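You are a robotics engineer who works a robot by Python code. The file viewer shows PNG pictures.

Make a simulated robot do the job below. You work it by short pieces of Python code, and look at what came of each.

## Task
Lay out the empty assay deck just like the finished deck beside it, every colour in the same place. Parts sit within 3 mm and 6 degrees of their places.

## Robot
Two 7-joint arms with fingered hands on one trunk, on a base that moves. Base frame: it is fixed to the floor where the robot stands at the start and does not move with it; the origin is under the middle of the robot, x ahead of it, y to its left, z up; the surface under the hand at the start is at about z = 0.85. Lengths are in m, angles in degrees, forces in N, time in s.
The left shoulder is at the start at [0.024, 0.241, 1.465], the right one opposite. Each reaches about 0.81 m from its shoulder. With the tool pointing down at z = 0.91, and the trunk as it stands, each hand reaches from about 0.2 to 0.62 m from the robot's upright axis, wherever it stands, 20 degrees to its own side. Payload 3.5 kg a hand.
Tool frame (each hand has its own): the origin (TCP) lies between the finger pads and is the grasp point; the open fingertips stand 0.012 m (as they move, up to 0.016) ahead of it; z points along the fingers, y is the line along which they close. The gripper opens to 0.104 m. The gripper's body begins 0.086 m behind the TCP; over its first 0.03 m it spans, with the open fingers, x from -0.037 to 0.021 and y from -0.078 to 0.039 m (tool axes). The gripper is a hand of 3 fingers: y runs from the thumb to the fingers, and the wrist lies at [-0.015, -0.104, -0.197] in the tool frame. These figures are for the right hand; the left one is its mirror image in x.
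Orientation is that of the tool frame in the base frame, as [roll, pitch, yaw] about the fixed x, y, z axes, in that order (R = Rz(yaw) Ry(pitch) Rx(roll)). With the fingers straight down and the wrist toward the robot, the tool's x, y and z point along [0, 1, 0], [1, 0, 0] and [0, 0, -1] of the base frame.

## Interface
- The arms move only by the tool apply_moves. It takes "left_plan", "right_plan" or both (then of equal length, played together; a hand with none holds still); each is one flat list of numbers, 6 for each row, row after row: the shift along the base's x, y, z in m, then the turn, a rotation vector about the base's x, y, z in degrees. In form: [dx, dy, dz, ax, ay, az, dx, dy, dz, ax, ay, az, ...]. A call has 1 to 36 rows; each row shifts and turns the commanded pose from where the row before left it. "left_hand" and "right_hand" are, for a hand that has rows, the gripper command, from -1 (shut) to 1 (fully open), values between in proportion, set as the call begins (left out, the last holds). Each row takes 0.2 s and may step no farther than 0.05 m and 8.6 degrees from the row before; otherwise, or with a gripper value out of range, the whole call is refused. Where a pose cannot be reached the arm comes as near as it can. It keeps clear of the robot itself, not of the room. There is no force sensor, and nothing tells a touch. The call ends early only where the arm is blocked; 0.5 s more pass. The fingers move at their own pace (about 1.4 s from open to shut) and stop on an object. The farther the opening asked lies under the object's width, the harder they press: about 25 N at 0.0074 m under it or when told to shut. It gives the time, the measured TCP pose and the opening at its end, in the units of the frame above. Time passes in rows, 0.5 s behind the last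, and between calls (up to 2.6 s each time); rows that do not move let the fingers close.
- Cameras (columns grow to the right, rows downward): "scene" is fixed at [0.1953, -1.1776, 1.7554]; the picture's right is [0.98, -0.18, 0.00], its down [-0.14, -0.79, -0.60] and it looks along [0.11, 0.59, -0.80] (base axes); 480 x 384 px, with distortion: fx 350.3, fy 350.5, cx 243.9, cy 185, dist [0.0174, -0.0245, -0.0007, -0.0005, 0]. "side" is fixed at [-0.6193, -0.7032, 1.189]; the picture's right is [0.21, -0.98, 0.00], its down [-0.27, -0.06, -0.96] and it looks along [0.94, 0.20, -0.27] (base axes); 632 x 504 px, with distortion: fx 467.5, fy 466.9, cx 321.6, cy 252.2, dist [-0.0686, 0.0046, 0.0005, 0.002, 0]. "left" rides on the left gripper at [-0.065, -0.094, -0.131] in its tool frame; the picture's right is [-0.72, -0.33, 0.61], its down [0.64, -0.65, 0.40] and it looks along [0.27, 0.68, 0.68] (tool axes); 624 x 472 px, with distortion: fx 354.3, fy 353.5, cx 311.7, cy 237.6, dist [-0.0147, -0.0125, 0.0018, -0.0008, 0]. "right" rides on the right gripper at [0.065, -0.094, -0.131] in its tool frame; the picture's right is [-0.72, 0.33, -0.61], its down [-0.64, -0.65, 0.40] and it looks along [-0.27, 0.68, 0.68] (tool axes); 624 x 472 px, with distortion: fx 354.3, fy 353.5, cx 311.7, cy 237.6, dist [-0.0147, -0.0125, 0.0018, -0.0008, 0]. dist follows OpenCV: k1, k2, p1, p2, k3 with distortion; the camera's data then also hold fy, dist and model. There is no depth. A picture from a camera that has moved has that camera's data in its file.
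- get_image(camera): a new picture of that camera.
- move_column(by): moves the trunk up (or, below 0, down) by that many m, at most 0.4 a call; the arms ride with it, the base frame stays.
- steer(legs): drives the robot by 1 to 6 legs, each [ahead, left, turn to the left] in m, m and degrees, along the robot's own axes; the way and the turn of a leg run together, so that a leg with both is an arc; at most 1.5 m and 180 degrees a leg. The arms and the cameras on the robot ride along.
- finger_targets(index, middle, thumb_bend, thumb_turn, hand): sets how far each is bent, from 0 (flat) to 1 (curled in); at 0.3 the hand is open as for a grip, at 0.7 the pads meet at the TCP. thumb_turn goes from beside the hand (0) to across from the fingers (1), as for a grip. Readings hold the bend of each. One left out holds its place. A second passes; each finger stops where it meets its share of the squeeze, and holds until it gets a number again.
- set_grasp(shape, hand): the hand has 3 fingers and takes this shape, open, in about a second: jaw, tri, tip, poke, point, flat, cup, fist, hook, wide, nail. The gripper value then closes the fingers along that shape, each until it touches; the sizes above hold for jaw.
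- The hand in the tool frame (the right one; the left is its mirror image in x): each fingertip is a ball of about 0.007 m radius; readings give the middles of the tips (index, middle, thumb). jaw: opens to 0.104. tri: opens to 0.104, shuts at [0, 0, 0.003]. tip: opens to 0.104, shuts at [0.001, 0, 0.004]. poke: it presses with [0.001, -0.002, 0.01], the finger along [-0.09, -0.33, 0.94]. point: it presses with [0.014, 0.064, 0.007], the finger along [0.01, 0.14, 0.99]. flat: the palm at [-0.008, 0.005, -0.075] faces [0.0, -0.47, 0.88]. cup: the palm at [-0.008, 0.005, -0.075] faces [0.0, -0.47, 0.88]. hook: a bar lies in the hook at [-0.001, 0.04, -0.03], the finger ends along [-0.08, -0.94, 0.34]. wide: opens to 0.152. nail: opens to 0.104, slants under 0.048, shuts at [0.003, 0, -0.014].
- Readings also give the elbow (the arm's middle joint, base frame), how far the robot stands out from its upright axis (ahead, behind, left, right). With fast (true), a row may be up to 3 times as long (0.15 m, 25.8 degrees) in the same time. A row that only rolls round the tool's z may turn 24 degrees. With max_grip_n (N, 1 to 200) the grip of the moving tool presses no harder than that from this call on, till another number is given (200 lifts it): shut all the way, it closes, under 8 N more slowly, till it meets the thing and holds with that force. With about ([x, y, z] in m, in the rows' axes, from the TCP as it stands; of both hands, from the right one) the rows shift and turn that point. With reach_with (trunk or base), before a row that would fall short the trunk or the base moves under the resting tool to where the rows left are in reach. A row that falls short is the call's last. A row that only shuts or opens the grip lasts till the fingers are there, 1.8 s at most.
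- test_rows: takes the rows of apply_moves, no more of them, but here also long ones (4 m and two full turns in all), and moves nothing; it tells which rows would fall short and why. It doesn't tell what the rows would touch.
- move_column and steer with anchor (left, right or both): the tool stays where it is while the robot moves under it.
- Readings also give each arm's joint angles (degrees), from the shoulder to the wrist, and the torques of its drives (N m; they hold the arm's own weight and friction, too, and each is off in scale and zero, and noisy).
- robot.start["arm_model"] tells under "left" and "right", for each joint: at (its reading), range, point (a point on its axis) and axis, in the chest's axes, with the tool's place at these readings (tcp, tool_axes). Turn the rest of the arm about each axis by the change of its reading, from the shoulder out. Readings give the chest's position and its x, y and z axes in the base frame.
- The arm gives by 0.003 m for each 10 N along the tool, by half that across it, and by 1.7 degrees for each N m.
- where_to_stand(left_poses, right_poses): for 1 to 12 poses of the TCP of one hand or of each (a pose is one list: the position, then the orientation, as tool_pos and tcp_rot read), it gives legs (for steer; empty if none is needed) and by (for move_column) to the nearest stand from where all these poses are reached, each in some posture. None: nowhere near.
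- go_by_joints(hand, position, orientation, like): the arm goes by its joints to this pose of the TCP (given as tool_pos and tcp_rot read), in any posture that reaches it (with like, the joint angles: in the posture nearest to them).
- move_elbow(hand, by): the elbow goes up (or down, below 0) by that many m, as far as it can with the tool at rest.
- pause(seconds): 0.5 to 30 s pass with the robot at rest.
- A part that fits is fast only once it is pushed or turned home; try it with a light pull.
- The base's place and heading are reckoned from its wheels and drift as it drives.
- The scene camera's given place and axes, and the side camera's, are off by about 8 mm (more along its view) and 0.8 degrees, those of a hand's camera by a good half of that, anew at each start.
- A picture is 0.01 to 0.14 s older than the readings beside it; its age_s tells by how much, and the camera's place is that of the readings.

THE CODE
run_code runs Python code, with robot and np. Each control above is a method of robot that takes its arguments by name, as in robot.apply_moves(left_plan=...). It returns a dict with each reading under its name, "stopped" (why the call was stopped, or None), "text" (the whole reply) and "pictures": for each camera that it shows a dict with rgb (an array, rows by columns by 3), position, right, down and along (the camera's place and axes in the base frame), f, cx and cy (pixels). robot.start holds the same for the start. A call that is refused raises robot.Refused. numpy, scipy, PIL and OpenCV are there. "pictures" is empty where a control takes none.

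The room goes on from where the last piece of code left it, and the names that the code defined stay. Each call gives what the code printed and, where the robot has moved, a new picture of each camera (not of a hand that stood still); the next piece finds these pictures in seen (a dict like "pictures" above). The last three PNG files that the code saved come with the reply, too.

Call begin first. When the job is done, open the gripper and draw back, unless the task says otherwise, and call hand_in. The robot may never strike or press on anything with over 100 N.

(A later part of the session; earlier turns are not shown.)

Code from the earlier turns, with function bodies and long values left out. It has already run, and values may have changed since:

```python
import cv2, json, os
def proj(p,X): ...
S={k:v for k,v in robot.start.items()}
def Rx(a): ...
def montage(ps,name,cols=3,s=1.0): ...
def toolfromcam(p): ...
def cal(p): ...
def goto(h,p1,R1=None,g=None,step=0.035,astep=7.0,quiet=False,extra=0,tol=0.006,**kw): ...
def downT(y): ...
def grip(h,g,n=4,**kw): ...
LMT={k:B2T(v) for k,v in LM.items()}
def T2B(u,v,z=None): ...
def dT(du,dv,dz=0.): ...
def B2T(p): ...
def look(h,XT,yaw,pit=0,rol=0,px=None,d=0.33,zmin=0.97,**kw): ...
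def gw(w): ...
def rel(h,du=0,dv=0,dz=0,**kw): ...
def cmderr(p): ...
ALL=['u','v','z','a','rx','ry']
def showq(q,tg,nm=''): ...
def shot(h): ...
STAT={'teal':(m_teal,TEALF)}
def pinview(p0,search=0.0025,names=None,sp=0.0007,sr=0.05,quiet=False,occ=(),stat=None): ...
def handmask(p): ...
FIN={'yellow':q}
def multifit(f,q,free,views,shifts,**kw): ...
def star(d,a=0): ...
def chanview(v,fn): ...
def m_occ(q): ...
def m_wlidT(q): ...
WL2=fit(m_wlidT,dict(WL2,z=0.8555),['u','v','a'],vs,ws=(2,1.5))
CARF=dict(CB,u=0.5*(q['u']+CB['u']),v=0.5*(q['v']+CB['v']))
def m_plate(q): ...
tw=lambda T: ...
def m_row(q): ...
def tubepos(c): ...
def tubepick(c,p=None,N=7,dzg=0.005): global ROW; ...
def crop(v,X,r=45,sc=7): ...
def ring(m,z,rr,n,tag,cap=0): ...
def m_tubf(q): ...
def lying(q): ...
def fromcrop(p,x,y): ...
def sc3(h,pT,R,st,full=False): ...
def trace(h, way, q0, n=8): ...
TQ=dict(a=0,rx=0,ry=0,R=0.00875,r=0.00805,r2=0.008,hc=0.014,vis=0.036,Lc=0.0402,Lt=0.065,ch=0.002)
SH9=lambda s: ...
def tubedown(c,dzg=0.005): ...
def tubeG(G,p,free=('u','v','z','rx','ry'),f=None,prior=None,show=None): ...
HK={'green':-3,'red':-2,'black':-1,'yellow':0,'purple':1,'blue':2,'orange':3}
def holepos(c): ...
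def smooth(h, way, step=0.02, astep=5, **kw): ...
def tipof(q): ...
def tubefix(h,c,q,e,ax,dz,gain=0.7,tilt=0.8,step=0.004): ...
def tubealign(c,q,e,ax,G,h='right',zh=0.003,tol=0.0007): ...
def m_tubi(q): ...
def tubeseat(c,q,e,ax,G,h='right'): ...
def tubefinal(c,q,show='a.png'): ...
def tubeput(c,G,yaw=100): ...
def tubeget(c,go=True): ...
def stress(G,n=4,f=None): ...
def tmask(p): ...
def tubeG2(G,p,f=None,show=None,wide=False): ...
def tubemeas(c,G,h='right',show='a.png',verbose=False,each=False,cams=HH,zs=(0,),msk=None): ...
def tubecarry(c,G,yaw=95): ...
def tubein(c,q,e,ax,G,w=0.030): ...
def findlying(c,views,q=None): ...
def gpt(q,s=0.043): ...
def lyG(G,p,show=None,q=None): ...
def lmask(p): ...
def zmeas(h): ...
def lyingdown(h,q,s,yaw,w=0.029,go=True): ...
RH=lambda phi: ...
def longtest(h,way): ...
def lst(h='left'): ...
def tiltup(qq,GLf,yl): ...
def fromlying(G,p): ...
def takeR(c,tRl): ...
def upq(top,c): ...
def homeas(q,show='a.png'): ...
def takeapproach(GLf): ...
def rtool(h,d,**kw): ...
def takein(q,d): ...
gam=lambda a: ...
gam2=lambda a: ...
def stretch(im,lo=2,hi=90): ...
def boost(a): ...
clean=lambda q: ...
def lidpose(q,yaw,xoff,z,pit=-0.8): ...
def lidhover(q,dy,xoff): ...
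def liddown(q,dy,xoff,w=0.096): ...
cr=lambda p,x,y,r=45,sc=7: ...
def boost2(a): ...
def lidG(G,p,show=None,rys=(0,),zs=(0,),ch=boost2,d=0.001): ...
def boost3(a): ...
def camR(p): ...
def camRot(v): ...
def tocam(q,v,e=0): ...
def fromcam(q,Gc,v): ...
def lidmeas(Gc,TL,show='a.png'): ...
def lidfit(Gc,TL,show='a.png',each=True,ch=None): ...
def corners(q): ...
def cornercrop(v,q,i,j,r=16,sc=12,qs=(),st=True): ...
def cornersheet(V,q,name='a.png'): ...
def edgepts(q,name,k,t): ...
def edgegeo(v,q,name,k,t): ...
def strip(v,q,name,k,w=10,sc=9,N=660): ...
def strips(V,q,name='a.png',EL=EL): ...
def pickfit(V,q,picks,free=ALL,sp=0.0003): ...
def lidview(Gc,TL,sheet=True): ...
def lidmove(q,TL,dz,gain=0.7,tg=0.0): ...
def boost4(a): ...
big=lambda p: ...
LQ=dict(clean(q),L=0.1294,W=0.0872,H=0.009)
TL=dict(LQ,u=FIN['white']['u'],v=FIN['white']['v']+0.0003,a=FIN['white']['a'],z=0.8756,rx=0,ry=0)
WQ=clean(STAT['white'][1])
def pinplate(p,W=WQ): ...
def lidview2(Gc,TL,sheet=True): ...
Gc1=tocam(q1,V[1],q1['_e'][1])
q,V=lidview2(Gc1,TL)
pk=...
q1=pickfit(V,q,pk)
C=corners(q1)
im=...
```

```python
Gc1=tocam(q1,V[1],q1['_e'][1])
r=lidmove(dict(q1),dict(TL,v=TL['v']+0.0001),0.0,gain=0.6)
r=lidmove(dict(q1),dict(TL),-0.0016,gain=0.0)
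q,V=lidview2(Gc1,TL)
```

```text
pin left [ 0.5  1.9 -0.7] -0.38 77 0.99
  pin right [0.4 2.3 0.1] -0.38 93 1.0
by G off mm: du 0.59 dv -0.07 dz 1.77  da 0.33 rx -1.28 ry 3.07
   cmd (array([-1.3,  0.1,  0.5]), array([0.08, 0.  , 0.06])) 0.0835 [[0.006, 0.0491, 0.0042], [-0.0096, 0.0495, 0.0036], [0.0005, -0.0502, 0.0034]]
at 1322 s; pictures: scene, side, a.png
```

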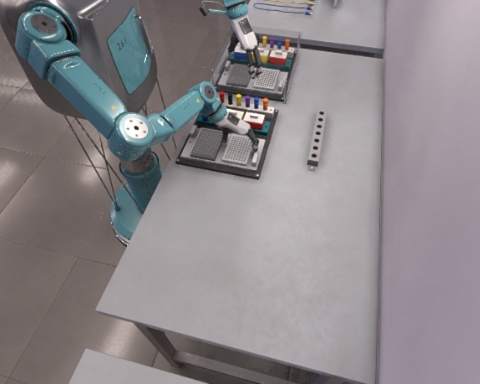

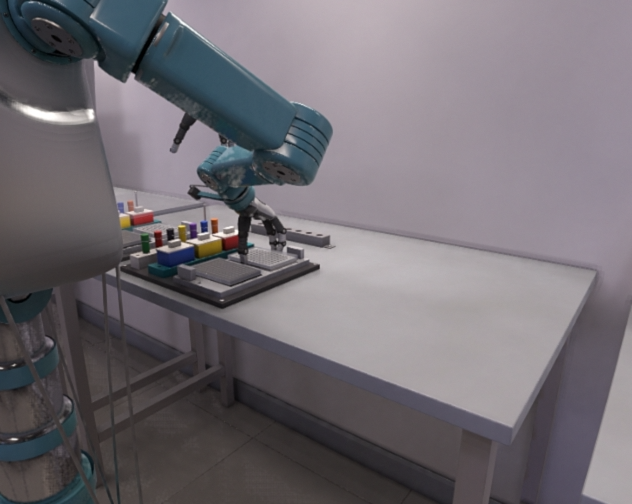

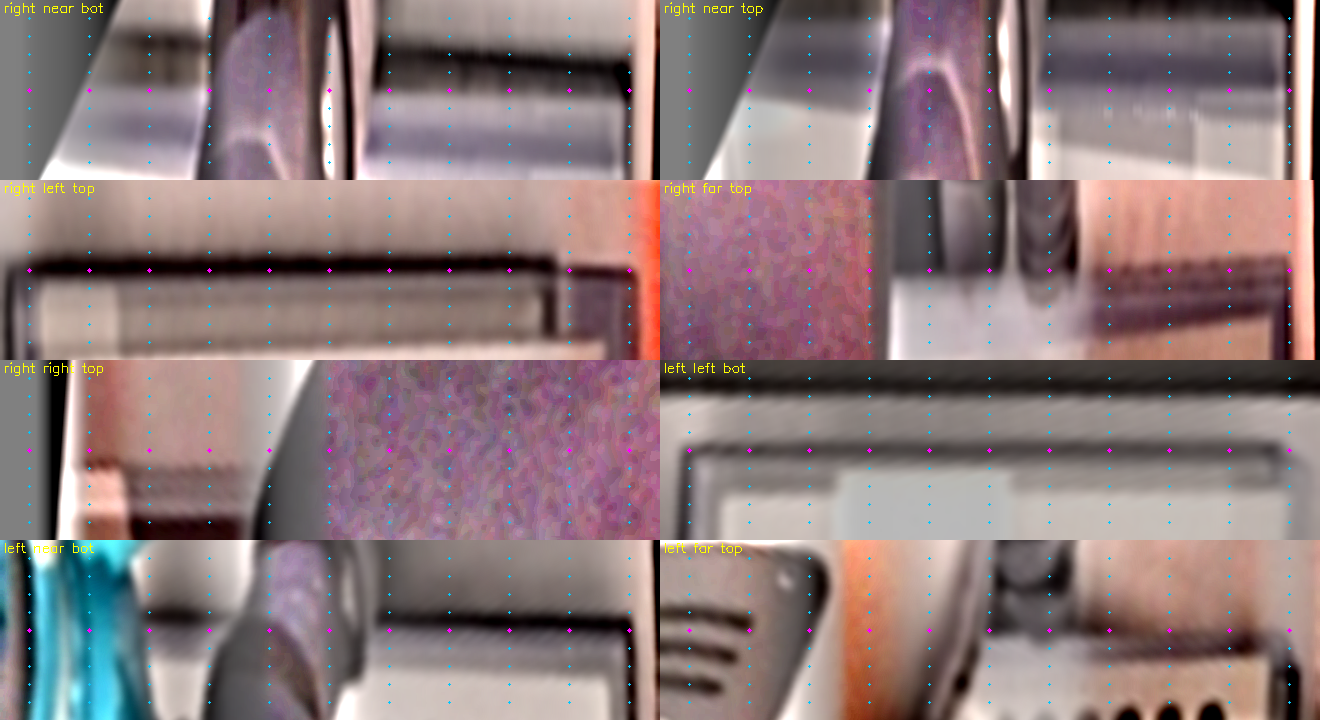

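```python
r=lidmove(dict(q),dict(TL),-0.0013,gain=0.0)
grip('right',gw(0.0945),5); print(S['right_fingertips']); rel('right',dz=0.010,step=0.003,quiet=True); rel('right',dz=0.014,step=0.008,quiet=True)
pL,pR=shot('left'),shot('right'); V=[pinplate(p) for p in(pL,pR)]
qT=dict(TL,z=0.8752); strips(V,qT); lst('right')
```

```text
[[0.0067, 0.0552, 0.0039], [-0.0108, 0.0545, 0.004], [0.0001, -0.0553, 0.0031]]
  pin left [ 0.5  2.  -0.8] -0.35 84 1.0
  pin right [0.6 0.7 0.8] -0.3 103 0.99
right [ 0.449 -0.198  0.914] wrist [ 0.339 -0.205  1.109] elbow [ 0.256 -0.466  1.157] [60.2, 29.8, -86.9, 102.7, 20.0, -78.7, 82.8]
at 1326 s; pictures: scene, right, side, a.png
```

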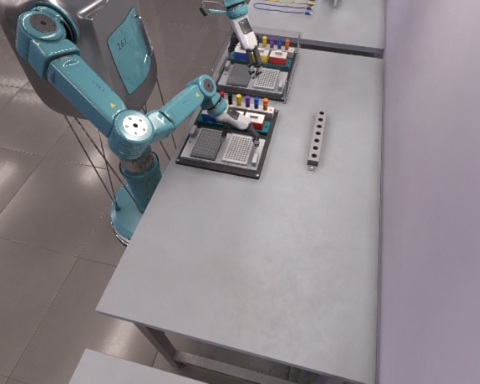

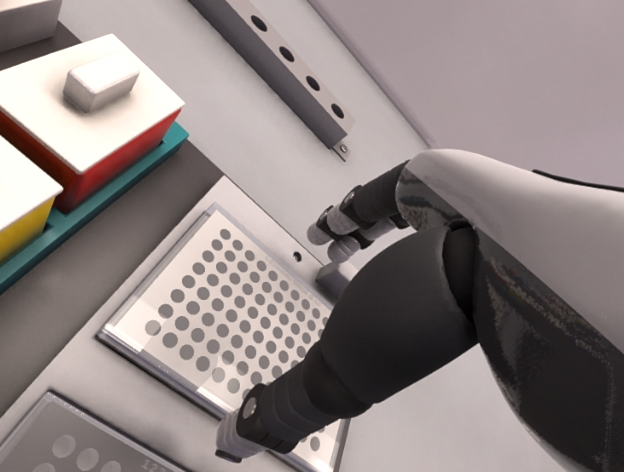

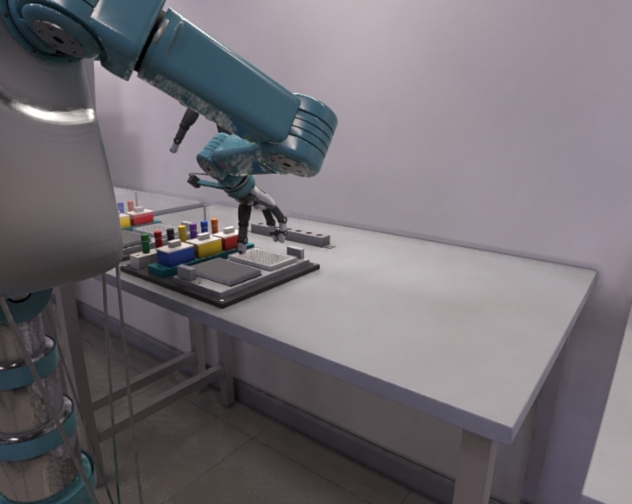

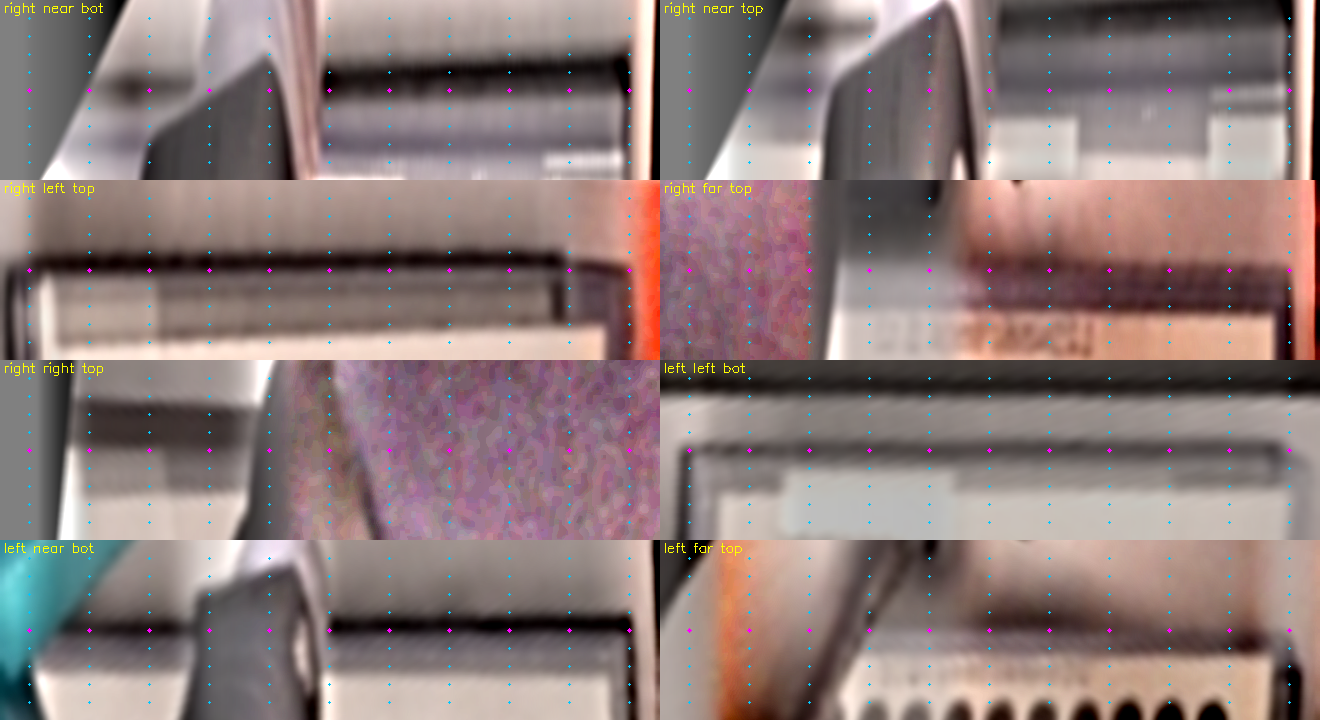

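```python
pk=[(1,'near',0,[(0.55,-0.9),(0.95,0.2)]),(1,'left',1,[(0.1,0.0),(0.5,0.3),(0.9,0.4)]),(1,'far',1,[(0.3,1.6),(0.7,0.9),(0.95,0.4)]),(1,'right',1,[(0.12,0.4),(0.3,0.0)]),
    (0,'left',0,[(0.1,-0.4),(0.9,0.0)]),(0,'near',0,[(0.6,-0.1),(0.9,0.2)]),(0,'far',1,[(0.6,0.4),(0.9,0.0)])]
ql2=pickfit(V,qT,pk); showq(ql2,dict(WQ,z=0.8752),'lid vs plate')
smooth('right',[(T2B(0.45,-0.21,0.95),downT(0)),(T2B(0.42,-0.45,1.03),downT(25))],step=0.025,astep=5); lst('right')
print(sorted(FIN)); print({k:np.round(v,4).tolist() for k,v in LMT.items()})
FV=[]
for X in [(0.39,-0.12,0.87),(0.40,0.26,0.87)]:
    p=look('left',X,-35,10,0,px=(465,215),d=0.52,zmin=1.06); lst(); FV.append(p)
montage([p for p in FV if p is not None],'a.png',cols=2,s=1.4)
```

```text
res [[0.1, -0.1], [-0.1, -0.0, 0.2], [-0.1, -0.0, 0.0], [-0.2, 0.3], [0.2, -0.0], [-0.1, -0.1], [-0.1, 0.0]] sd [0.27 0.26 0.38 0.12 0.3  0.28] e [[0.1, 0.1, -0.0], [-0.1, -0.1, 0.0]]
lid vs plate off mm: du 0.43 dv 0.23 dz 0.08  da 0.33 rx -0.75 ry 0.37
right at [ 0.418  -0.4515  1.0316] w 0.0932
right [ 0.418 -0.452  1.032] wrist [ 0.33  -0.509  1.228] elbow [ 0.093 -0.65   1.284] [67.8, 83.1, -78.0, 115.7, 71.3, -43.2, 16.5]
['black', 'blue', 'lid_black', 'lid_blue', 'lid_red', 'lid_yellow', 'red', 'tube_black', 'tube_blue', 'tube_green', 'tube_orange', 'tube_purple', 'tube_red', 'tube_yellow', 'white', 'yellow']
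{'cFR': [0.5457, 0.109, 0.9507], 'fFR': [0.5395, 0.1161, 0.8627], 'eFL': [0.5298, 0.0378, 0.8627], 'cNR': [0.2599, 0.1089, 0.9507], 'fNR': [0.2659, 0.1159, 0.8624], 'eNL': [0.2558, 0.0378, 0.8627], 'cNL': [0.2598, 0.4447, 0.9507], 'eFR': [0.5298, -0.2842, 0.8627], 'eNR': [0.2558, -0.2842, 0.8627]}
left [0.346 0.038 1.204] wrist [0.298 0.089 1.416] elbow [0.181 0.343 1.396] [116.8, 48.4, -94.8, 122.4, 93.7, -70.9, 38.0]
left [0.356 0.416 1.204] wrist [0.309 0.468 1.416] elbow [0.047 0.424 1.331] [107.0, 80.4, -86.2, 79.8, 105.7, -86.2, -36.8]
at 1334 s; pictures: scene, right, left, side, a.png
```

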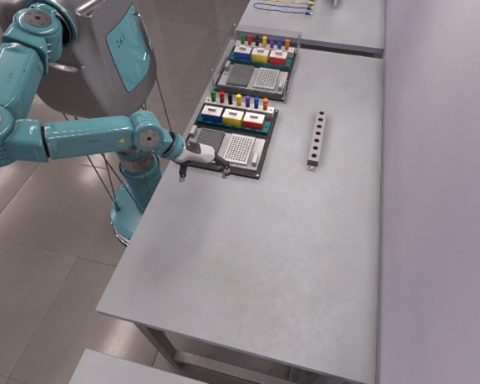

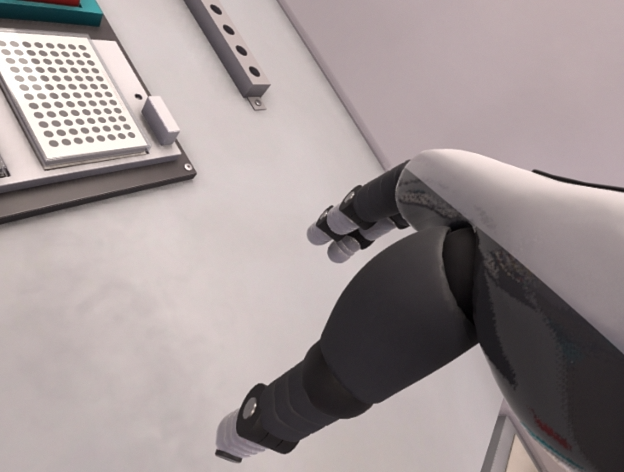

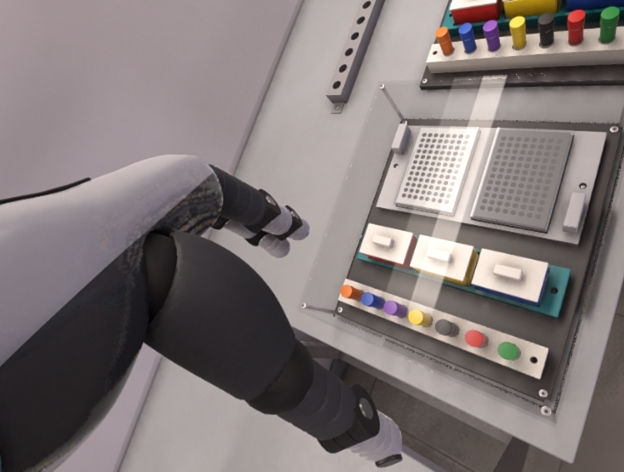

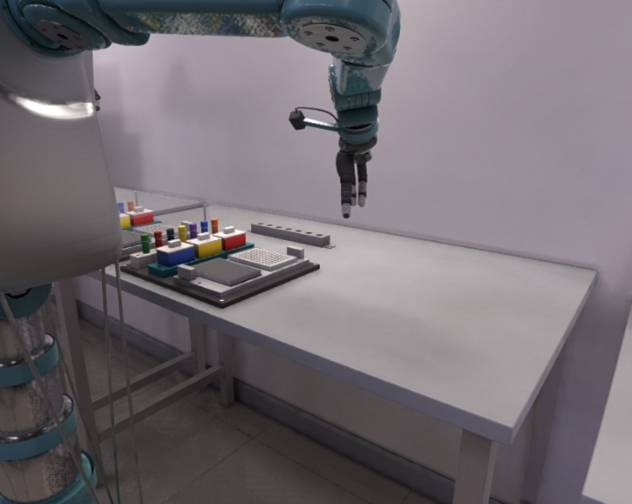

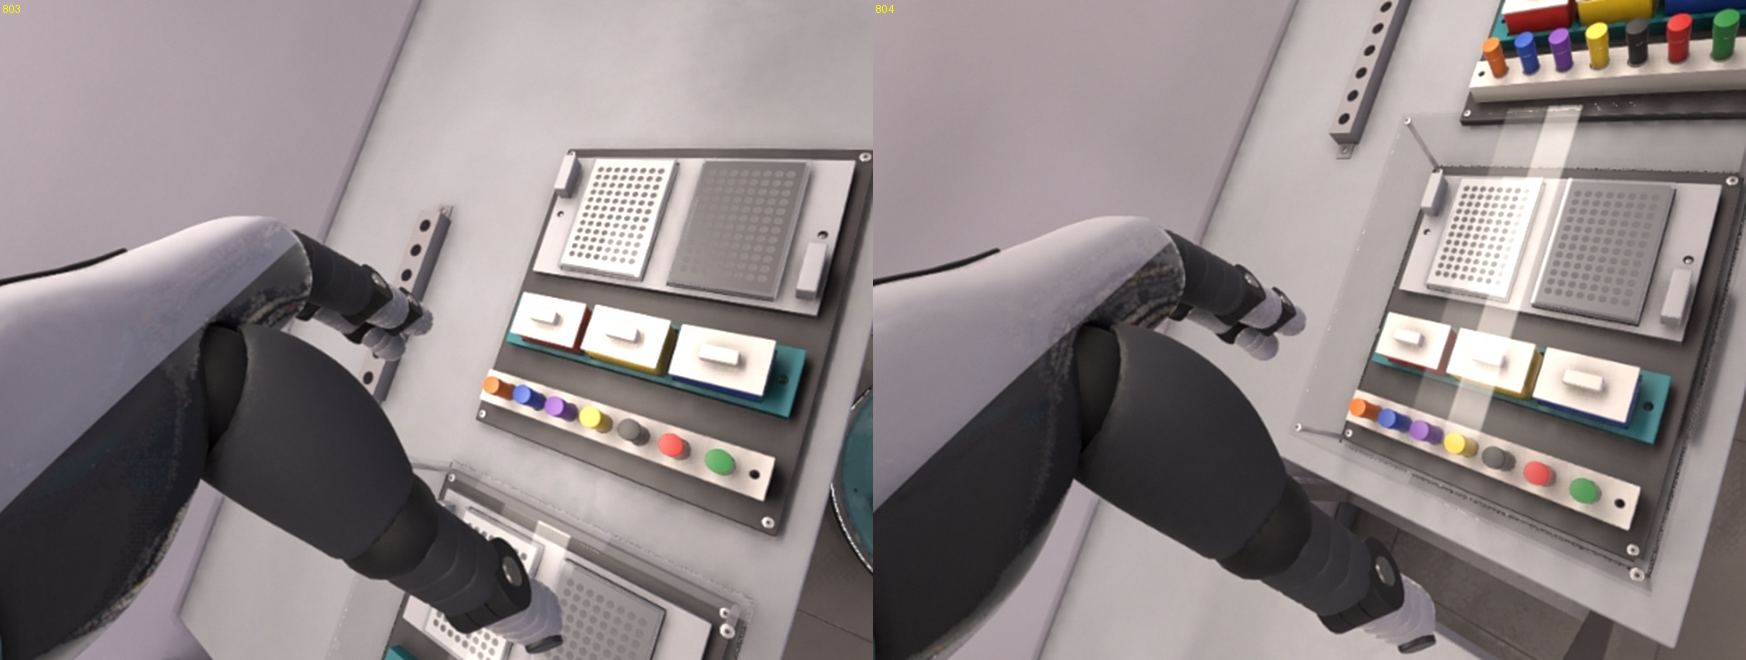

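```python
OFFD=np.array([0.0099,0.4001,0]); PAIRS=[]
specs=[((0.393,-0.203,0.88),-35,10,(470,200),0.36,1.03),((0.393,-0.06,0.89),0,0,(470,215),0.40,1.03)]
for X,y,pit,px,d,zm in specs:
    a=look('left',tuple(np.array(X)+OFFD),y,pit,0,px=px,d=d,zmin=zm); lst()
    b=look('left',X,y,pit,0,px=px,d=d,zmin=zm); lst(); PAIRS.append((b,a))
ims=[]
for b,a in PAIRS:
    if a is None or b is None: continue
    ims+=[cv2.resize(np.ascontiguousarray(p['rgb'][20:420,300:624]),None,fx=2.2,fy=2.2,interpolation=cv2.INTER_CUBIC) for p in (b,a)]
montage(ims[:2],'a.png',cols=2); montage(ims[2:],'b.png',cols=2)
```

```text
left [0.403 0.322 1.061] wrist [0.356 0.373 1.274] elbow [0.082 0.412 1.298] [89.1, 74.5, -90.6, 91.8, 99.2, -60.3, -23.9]
left [ 0.395 -0.074  1.063] wrist [ 0.348 -0.023  1.275] elbow [0.268 0.244 1.306] [94.0, 25.1, -96.2, 107.5, 68.3, -65.7, 49.8]
left [0.287 0.437 1.099] wrist [0.183 0.453 1.296] elbow [-0.095  0.416  1.295] [97.0, 108.2, -93.7, 109.7, 90.3, -53.0, -2.5]
not reachable [0.276 0.039 1.097] left hand would fall short: row 4, 5, 6, 7, 8 (row 4: joint 4 at its end (1 is at the shoulder); short by 0.01 m and 0.0 degrees; the last pose is in reach with the trunk moved by 0.1 m; with reach_with the robot looks for a place from which the rows are in reach)
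left [0.287 0.437 1.099] wrist [0.183 0.453 1.296] elbow [-0.095  0.416  1.295] [97.0, 108.2, -93.7, 109.7, 90.3, -53.0, -2.5]
Traceback (most recent call last):
  File "code269", line 10, in <module>
    montage(ims[:2],'a.png',cols=2); montage(ims[2:],'b.png',cols=2)
                                     ~~~~~~~^^^^^^^^^^^^^^^^^^^^^^^^
  File "code7", line 4, in montage
    w=int(max(i.width for i in ims)*s);h=int(max(i.height for i in ims)*s)
          ~~~^^^^^^^^^^^^^^^^^^^^^^
ValueError: max() iterable argument is empty
at 1342 s; pictures: scene, left, side, a.png
```

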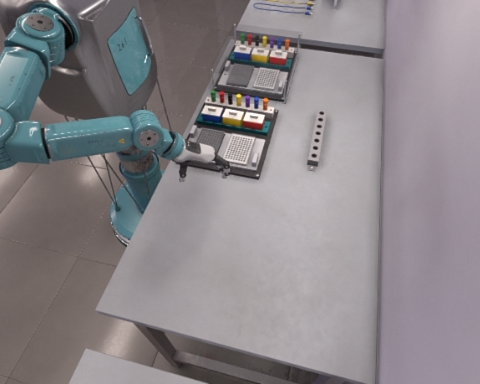

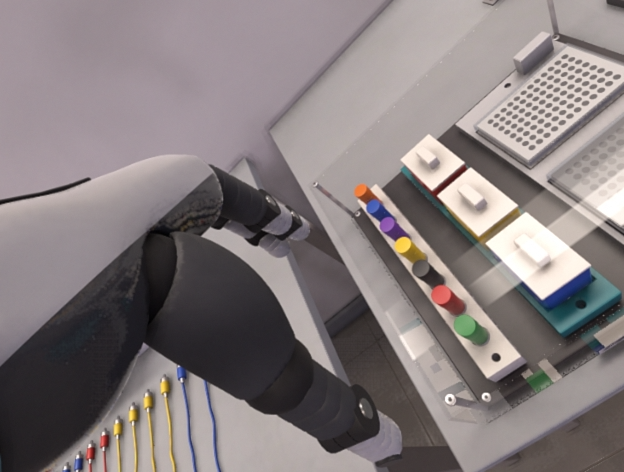

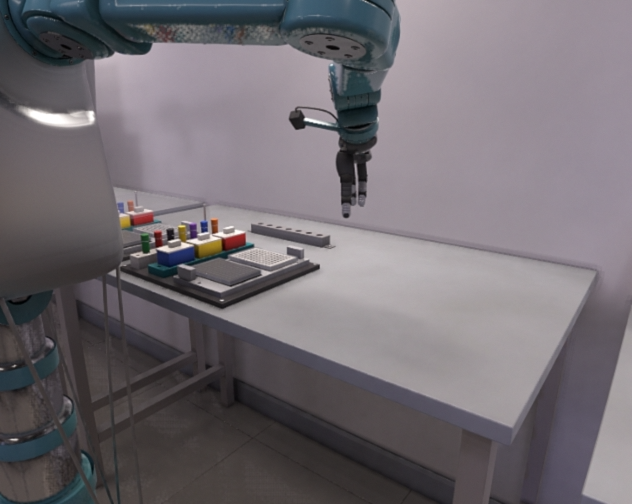

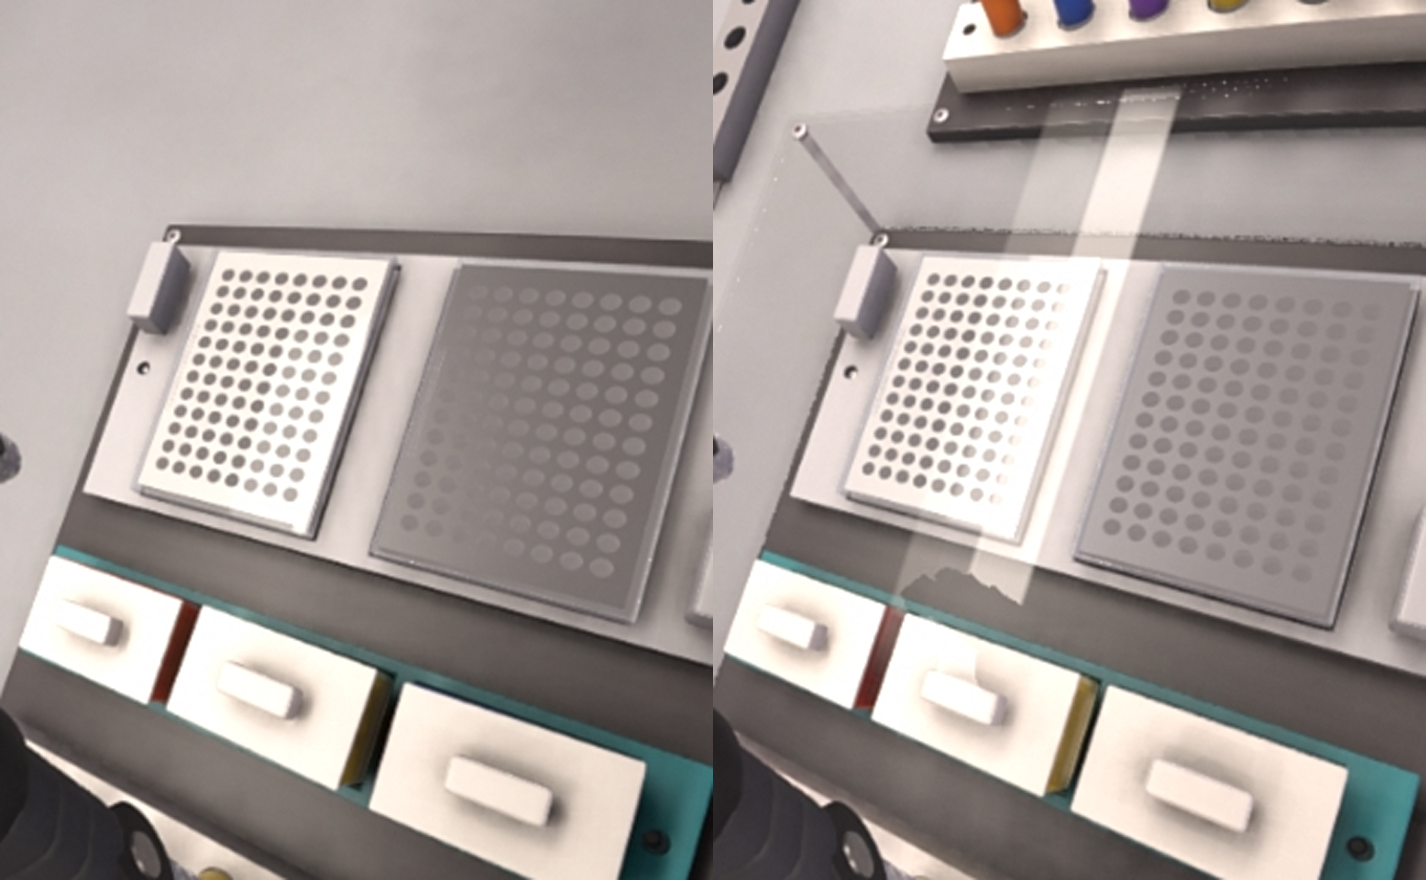

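```python
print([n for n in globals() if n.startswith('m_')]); print({k:{a:round(float(b),4) for a,b in v.items() if a in ALL} for k,v in FIN.items() if not k.startswith('tube')})
print({k:(v[0].__name__) for k,v in STAT.items()})
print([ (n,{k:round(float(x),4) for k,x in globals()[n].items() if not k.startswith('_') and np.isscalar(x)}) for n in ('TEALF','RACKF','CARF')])
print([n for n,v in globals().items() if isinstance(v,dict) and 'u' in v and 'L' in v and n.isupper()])
```

```text
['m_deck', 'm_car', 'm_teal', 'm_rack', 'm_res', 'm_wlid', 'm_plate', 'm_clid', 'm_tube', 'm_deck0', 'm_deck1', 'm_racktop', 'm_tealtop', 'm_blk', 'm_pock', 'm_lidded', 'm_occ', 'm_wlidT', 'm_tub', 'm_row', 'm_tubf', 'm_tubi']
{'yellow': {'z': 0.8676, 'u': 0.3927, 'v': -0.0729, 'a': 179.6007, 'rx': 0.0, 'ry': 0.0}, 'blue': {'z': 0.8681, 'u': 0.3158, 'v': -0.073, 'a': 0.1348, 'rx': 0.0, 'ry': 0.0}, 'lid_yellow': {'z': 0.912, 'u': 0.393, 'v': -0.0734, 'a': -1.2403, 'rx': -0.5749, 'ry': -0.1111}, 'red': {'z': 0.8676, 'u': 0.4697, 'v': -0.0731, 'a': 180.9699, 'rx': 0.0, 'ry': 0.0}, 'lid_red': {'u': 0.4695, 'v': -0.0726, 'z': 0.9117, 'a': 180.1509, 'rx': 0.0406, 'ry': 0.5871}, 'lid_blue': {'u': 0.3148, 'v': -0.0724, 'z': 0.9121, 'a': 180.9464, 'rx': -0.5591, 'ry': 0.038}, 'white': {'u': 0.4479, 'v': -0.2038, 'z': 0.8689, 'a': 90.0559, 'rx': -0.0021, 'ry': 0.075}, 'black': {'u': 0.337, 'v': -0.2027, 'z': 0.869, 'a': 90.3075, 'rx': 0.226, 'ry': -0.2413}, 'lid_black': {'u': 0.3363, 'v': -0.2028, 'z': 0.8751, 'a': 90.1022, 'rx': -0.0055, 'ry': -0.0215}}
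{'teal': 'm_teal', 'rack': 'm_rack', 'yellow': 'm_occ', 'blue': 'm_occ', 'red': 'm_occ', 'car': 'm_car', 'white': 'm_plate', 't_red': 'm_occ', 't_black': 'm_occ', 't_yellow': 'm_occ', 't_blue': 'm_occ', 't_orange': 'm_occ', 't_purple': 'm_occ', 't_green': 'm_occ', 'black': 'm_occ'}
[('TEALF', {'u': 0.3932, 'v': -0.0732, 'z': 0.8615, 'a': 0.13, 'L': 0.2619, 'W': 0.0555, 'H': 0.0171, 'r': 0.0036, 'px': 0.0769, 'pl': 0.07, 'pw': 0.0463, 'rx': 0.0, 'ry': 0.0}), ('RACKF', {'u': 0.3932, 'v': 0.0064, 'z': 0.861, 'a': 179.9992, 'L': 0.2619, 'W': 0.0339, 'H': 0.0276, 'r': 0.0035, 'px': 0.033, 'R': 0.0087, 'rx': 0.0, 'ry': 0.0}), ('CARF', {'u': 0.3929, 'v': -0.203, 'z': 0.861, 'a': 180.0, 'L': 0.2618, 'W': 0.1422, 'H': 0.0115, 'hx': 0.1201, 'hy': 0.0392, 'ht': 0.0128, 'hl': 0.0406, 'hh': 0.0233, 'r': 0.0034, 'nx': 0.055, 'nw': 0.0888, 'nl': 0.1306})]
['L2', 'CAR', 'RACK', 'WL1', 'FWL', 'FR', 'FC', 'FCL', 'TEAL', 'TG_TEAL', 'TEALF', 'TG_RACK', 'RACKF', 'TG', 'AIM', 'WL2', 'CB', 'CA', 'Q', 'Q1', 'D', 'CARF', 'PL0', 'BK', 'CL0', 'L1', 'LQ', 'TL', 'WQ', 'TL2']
at 1342 s; pictures: none, as the robot has not moved
```

```python
pr=look('right',(0.39,-0.10,0.89),40,15,0,px=(150,200),d=0.45,zmin=1.03); lst('right')
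ST={k:STAT[k] for k in('teal','rack','car')}
OCC=[v for k,v in STAT.items() if v[0] is m_occ]+[(m_occ,dict(u=0.448,v=-0.203,z=0.869,a=90,L=0.130,W=0.088,H=0.016))]
def shifted(p):
    v=dict(cal(p),fixed=True,mask=handmask(p)); v['position']=v['position']-dT(*OFFD); return v
def pin2(v):
    for s in(0.004,0.0025): v=pinview(v,search=s,names=['eFL','eNL','eFR','eNR'],sp=0.002,sr=0.1,stat=ST,occ=OCC,quiet=s>0.003)
    return v
VM=[pin2(p) for p in (FV[0],PAIRS[0][0],pr) if p is not None]; VF=[pin2(shifted(p)) for p in (FV[1],PAIRS[0][1],PAIRS[1][1])]
print({k:v for k,v in WL2.items() if not k.startswith('_')})
rows=[]
def both(name,f,q,free,ch=None,**kw):
    o=[]
    for V_ in(VM,VF):
        VV=[chanview(v,ch) for v in V_] if ch else V_
        o.append(multifit(f,clean(q),free,VV,star(0.001),ws=(2,1.5,1.5),sp=0.0003,**kw))
    a,b=o; print('%-12s mine-finished du %5.1f dv %5.1f dz %5.1f da %5.1f   n %d/%d in %.2f/%.2f'%(name,(a['u']-b['u'])*1e3,(a['v']-b['v'])*1e3,(a['z']-b['z'])*1e3,(a['a']-b['a']+90)%180-90,a['_n'],b['_n'],a['_in'],b['_in'])); return o
both('white plate',m_plate,WQ,['u','v','z','a'],tags=tw,prior=dict(z=0.001))
both('black plate',m_plate,dict(WQ,u=0.3375,v=-0.203),['u','v','z','a'],ch=boost4,tags=tw,prior=dict(z=0.001))
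for c in('blue','yellow','red'): both('lid '+c,m_wlidT,dict(WL2,**dict(FIN['lid_'+c],rx=0,ry=0)),['u','v','z','a'],prior=dict(z=0.001))
for c in HK:
    H=holepos(c); both('tube '+c,m_tubi,dict(TQ,u=H[0],v=H[1],z=0.931),['u','v','z'],prior=dict(z=0.0015))
```

```text
right [ 0.399 -0.247  1.166] wrist [ 0.371 -0.289  1.383] elbow [ 0.259 -0.534  1.307] [91.7, 44.6, -72.4, 112.6, 83.9, -86.8, 30.8]
pin left [-0.14 -0.16  0.01 -0.01  0.01  0.02] eFL:0.0 eNL:0.4 edges 231 0.17
pin left [-0.04 -0.33  0.03 -0.04  0.    0.03]  edges 136 0.26
pin right [-0.26 -0.05 -0.12 -0.01  0.03  0.01] eFR:0.3 eNR:0.5 edges 244 0.2
pin left [-0.61 -0.21  0.13 -0.02  0.07  0.01] eFL:0.3 eNL:0.5 eNR:0.8 edges 235 0.2
pin left [-0.02  0.1   0.02  0.02  0.01 -0.  ]  edges 144 0.23
pin left [ 0.23  0.26 -0.    0.05 -0.03  0.02] eNL:0.5 edges 190 0.18
{'z': 0.8555, 'L': 0.068, 'W': 0.0443, 'H': 0.0015, 'kl': 0.0265, 'kw': 0.011, 'kh': 0.013, 'u': np.float64(0.6809815124334775), 'v': np.float64(-0.7175492583059039), 'a': np.float64(16.512891892000273)}
white plate  mine-finished du  -0.6 dv   0.4 dz   0.5 da  -0.4   n 396/430 in 1.00/0.94
black plate  mine-finished du  -1.4 dv   0.6 dz   1.0 da   0.1   n 413/323 in 0.96/0.99
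lid blue     mine-finished du  -0.7 dv   1.0 dz   0.5 da   0.8   n 234/210 in 0.99/0.96
lid yellow   mine-finished du   0.0 dv  -0.1 dz   0.3 da  -1.4   n 231/224 in 0.97/0.97
lid red      mine-finished du  -0.7 dv   0.2 dz   0.4 da  -0.2   n 233/230 in 0.99/0.99
tube green   mine-finished du   0.6 dv   0.5 dz  -1.4 da   0.0   n 98/94 in 0.76/0.82
tube red     mine-finished du   1.1 dv   0.2 dz  -0.5 da   0.0   n 102/100 in 0.86/0.97
tube black   mine-finished du   0.7 dv  -0.8 dz   0.1 da   0.0   n 143/130 in 0.87/0.94
tube yellow  mine-finished du   0.2 dv  -0.8 dz  -0.1 da   0.0   n 111/105 in 0.87/0.88
tube purple  mine-finished du   0.0 dv   0.4 dz   0.4 da   0.0   n 105/100 in 0.90/0.92
tube blue    mine-finished du  -0.1 dv  -0.5 dz   0.7 da   0.0   n 107/102 in 0.93/0.95
tube orange  mine-finished du   0.9 dv   0.4 dz   0.1 da   0.0   n 102/97 in 0.90/0.96
at 1345 s; pictures: scene, right, side
```

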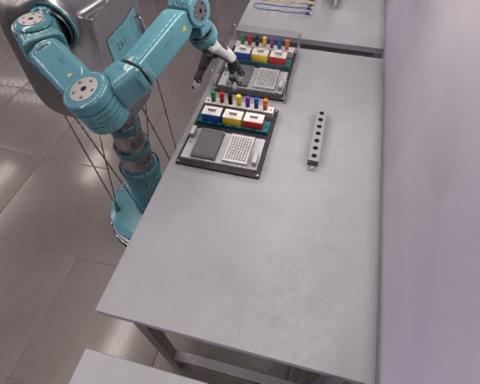

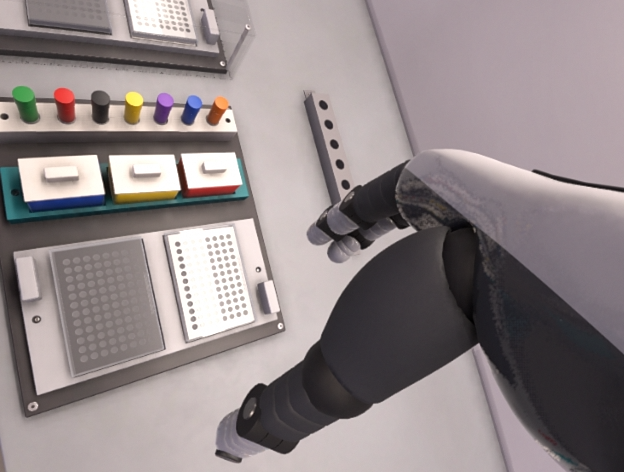

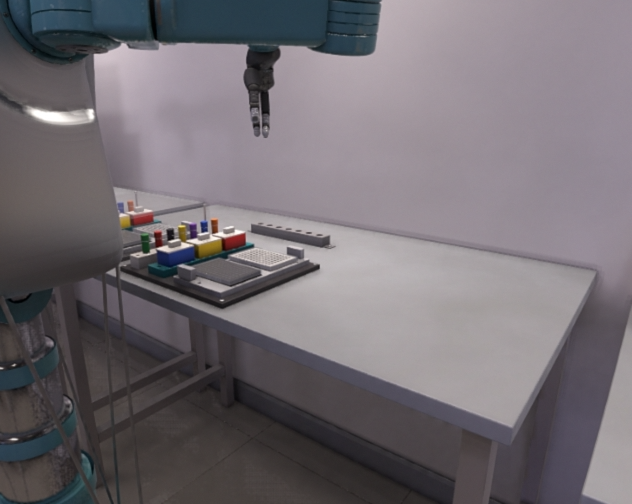

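```python
EL2=[(1,'near',0),(1,'far',1),(2,'near',1),(2,'far',1),(0,'near',0),(0,'far',1),(1,'left',0),(2,'right',0)]
qn=dict(LQ,u=CARF['u']-0.055,v=CARF['v'],z=0.8752,a=90,rx=0,ry=0)
strips(VM,qn,'a.png',EL2)
strips(VF,qn,'b.png',[(1,'near',0),(1,'far',1),(0,'near',0),(0,'far',1),(1,'left',0),(0,'left',0)])
for v in VM+VF[:2]:
    X=T2B(qn['u'],qn['v'],0.88); print(v['cam'],'px/mm along u',np.round(np.linalg.norm(proj(v,X+dT(0.001,0,0))-proj(v,X)),2),np.round(B2T(v['position']),3))
```

```text
left px/mm along u 0.88 [0.254 0.024 1.349]
left px/mm along u 1.38 [ 0.303 -0.09   1.208]
right px/mm along u 1.08 [ 0.321 -0.232  1.315]
left px/mm along u 0.88 [2.550e-01 1.000e-03 1.349e+00]
left px/mm along u 1.38 [ 0.301 -0.093  1.206]
at 1345 s; pictures: a.png, b.png
```

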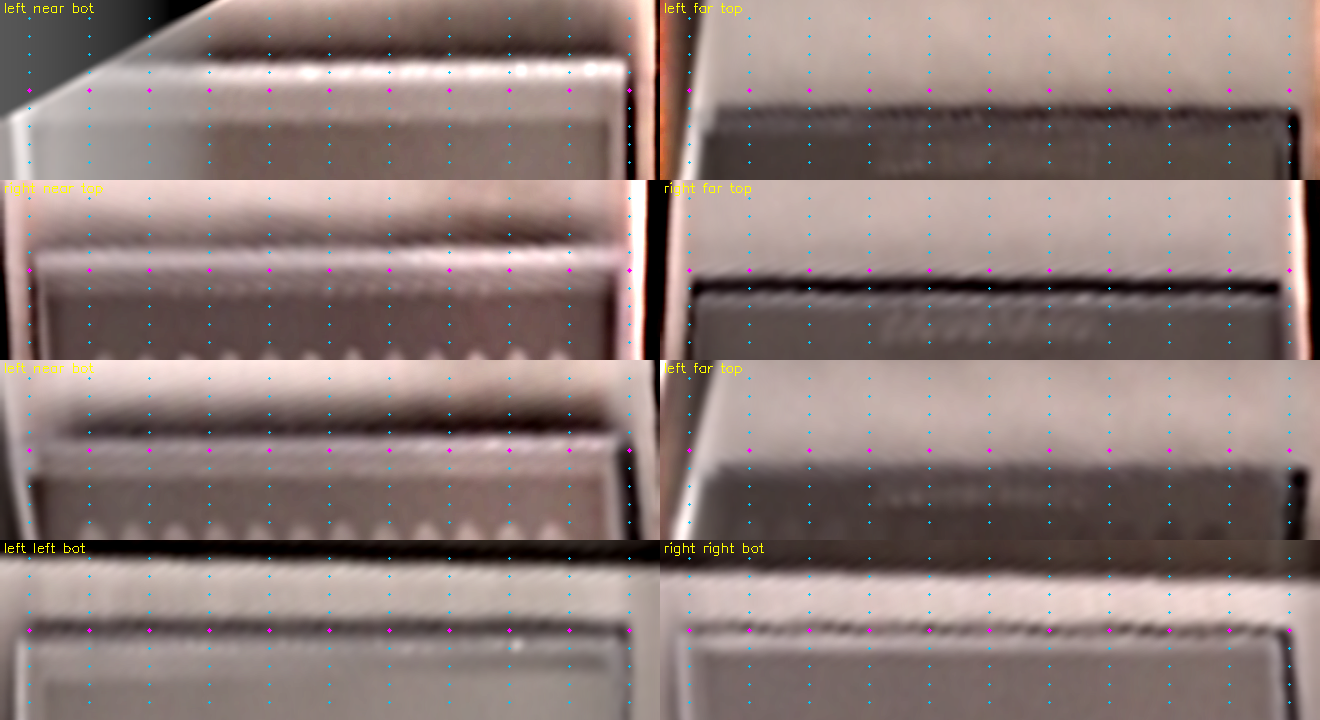

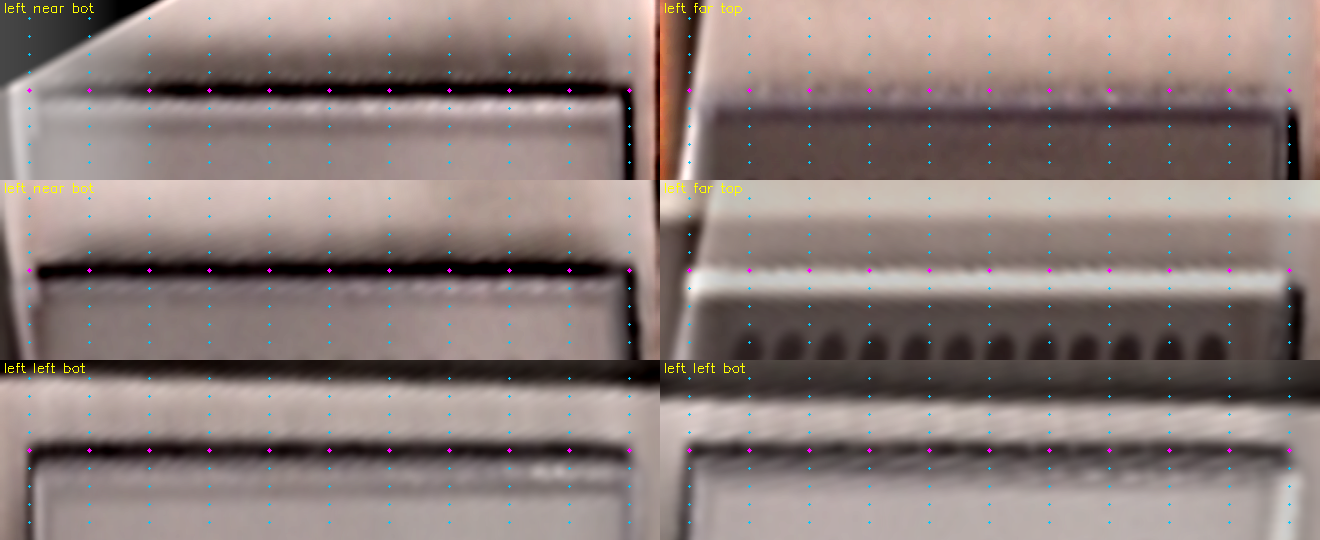

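```python
grip('right',1,3,max_grip_n=200); print(S['right_fingertips'])
TH=np.array([0,-0.060,0.002])
def thumbpose(u,v,z,pit=-10):
    R=downT(0)*Rx(pit); return T2B(u,v,z)-R.apply(TH),R
pa_,Ra=thumbpose(0.282,-0.206,0.93); pb_,Rb=thumbpose(0.282,-0.206,0.882); pc_,_=thumbpose(0.290,-0.206,0.882)
print(B2T(pb_), 'finger tip',B2T(pb_+Rb.apply([0.006,0.059,0.004])))
print(longtest('right',[(T2B(0.40,-0.28,1.0),downT(10)),(pa_,Ra),(pb_,Rb),(pc_,Rb)])[:300])
print(longtest('right',[(T2B(0.40,-0.28,0.97),downT(0)),(thumbpose(0.30,-0.24,0.915)),(thumbpose(0.282,-0.206,0.905)),(pb_,Rb),(pc_,Rb)])[:300])
```

```text
[[0.0062, 0.0586, 0.0029], [-0.0113, 0.0591, 0.0042], [0.0005, -0.059, 0.0015]]
[ 0.34074117 -0.206       0.89438851] finger tip [ 0.39953942 -0.2         0.90069452]
every row is in reach
right fingertips at the last pose, as now bent (base frame): [[0.267, -0.347, 0.903], [0.26, -0.362, 0.902], [0.158, -0.305, 0.883]]
every row is in reach
right fingertips at the last pose, as now bent (base frame): [[0.267, -0.347, 0.903], [0.26, -0.362, 0.902], [0.158, -0.305, 0.883]]
at 1346 s; pictures: scene, right, side
```

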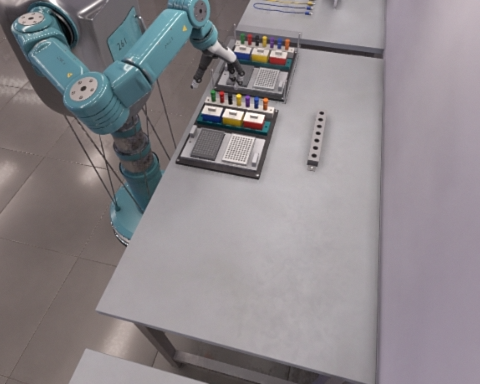

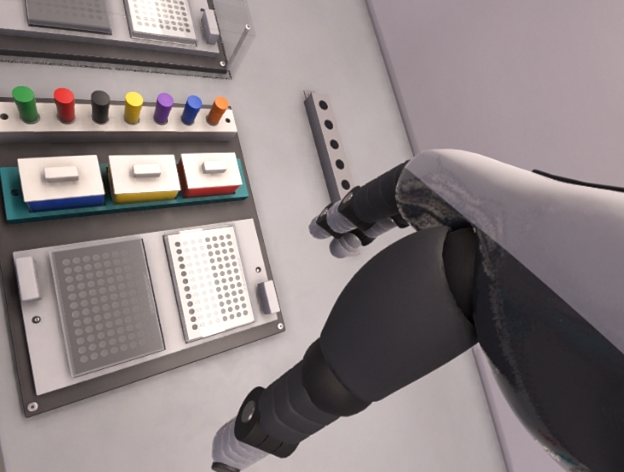

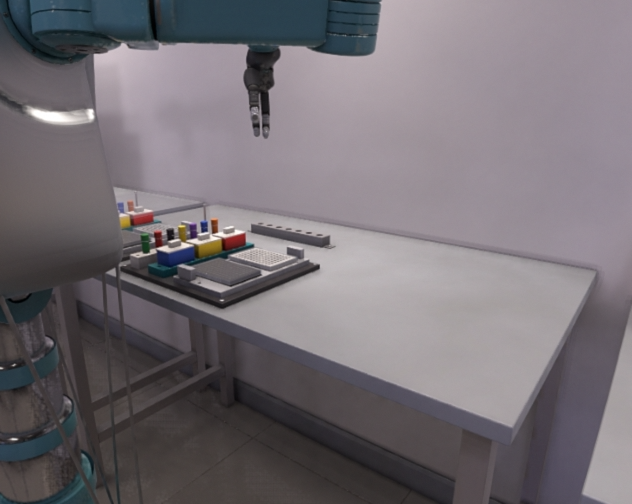

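```python
smooth('right',[(T2B(0.40,-0.28,1.0),downT(10)),thumbpose(0.30,-0.24,0.93),thumbpose(0.281,-0.206,0.905)],step=0.025,astep=5); lst('right')
smooth('left',[(T2B(0.34,0.2,1.11),downT(-25))],step=0.04,astep=7)
pl1=look('left',(0.36,-0.19,0.87),-35,10,0,px=(460,190),d=0.42,zmin=1.04); lst()
p,R=thumbpose(0.281,-0.206,0.8825); goto('right',p,R,step=0.004,extra=1,quiet=True)
ST2=dict(ST,white=(m_plate,dict(WQ,u=0.4475,v=-0.2030,a=89.7)))
def nearview(name='a.png'):
    pL,pR=shot('left'),shot('right'); V=[]
    for p in(pL,pR):
        for s in(0.004,0.0025): p=pinview(p,search=s,sp=0.002,sr=0.08,stat=ST2,occ=OCC[:-1],quiet=s>0.003)
        V.append(p)
    tp,tR=toolfromcam(pR); print('thumb',np.round(B2T(tp+tR.apply(pR['tips'][2])),4),cmderr(pR)[0])
    strips(V,qn,name,[(1,'near',0),(1,'far',1),(0,'near',0),(0,'far',1),(1,'left',1),(0,'left',0)]); return V
V=nearview()
```

```text
right at [ 0.3384 -0.2059  0.9191] w 0.1038
right [ 0.338 -0.206  0.919] wrist [ 0.202 -0.221  1.095] elbow [ 0.21  -0.499  1.121] [49.6, 36.4, -93.9, 127.2, -2.9, -93.1, 95.5]
left at [0.3419 0.1999 1.1095] w 0.0983
left [ 0.332 -0.037  1.102] wrist [0.285 0.015 1.314] elbow [0.241 0.294 1.328] [99.5, 35.3, -94.3, 125.7, 71.2, -70.5, 56.3]
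pin left [ 0.01  0.08  0.    0.01 -0.   -0.  ] eNL:0.2 edges 385 0.2
pin right [-0.31  0.31 -0.17  0.06  0.07  0.04]  edges 248 0.21
thumb [ 0.2795 -0.2043  0.8845] [-2.4  0.9  1.3]
at 1355 s; pictures: scene, right, left, side, a.png
```

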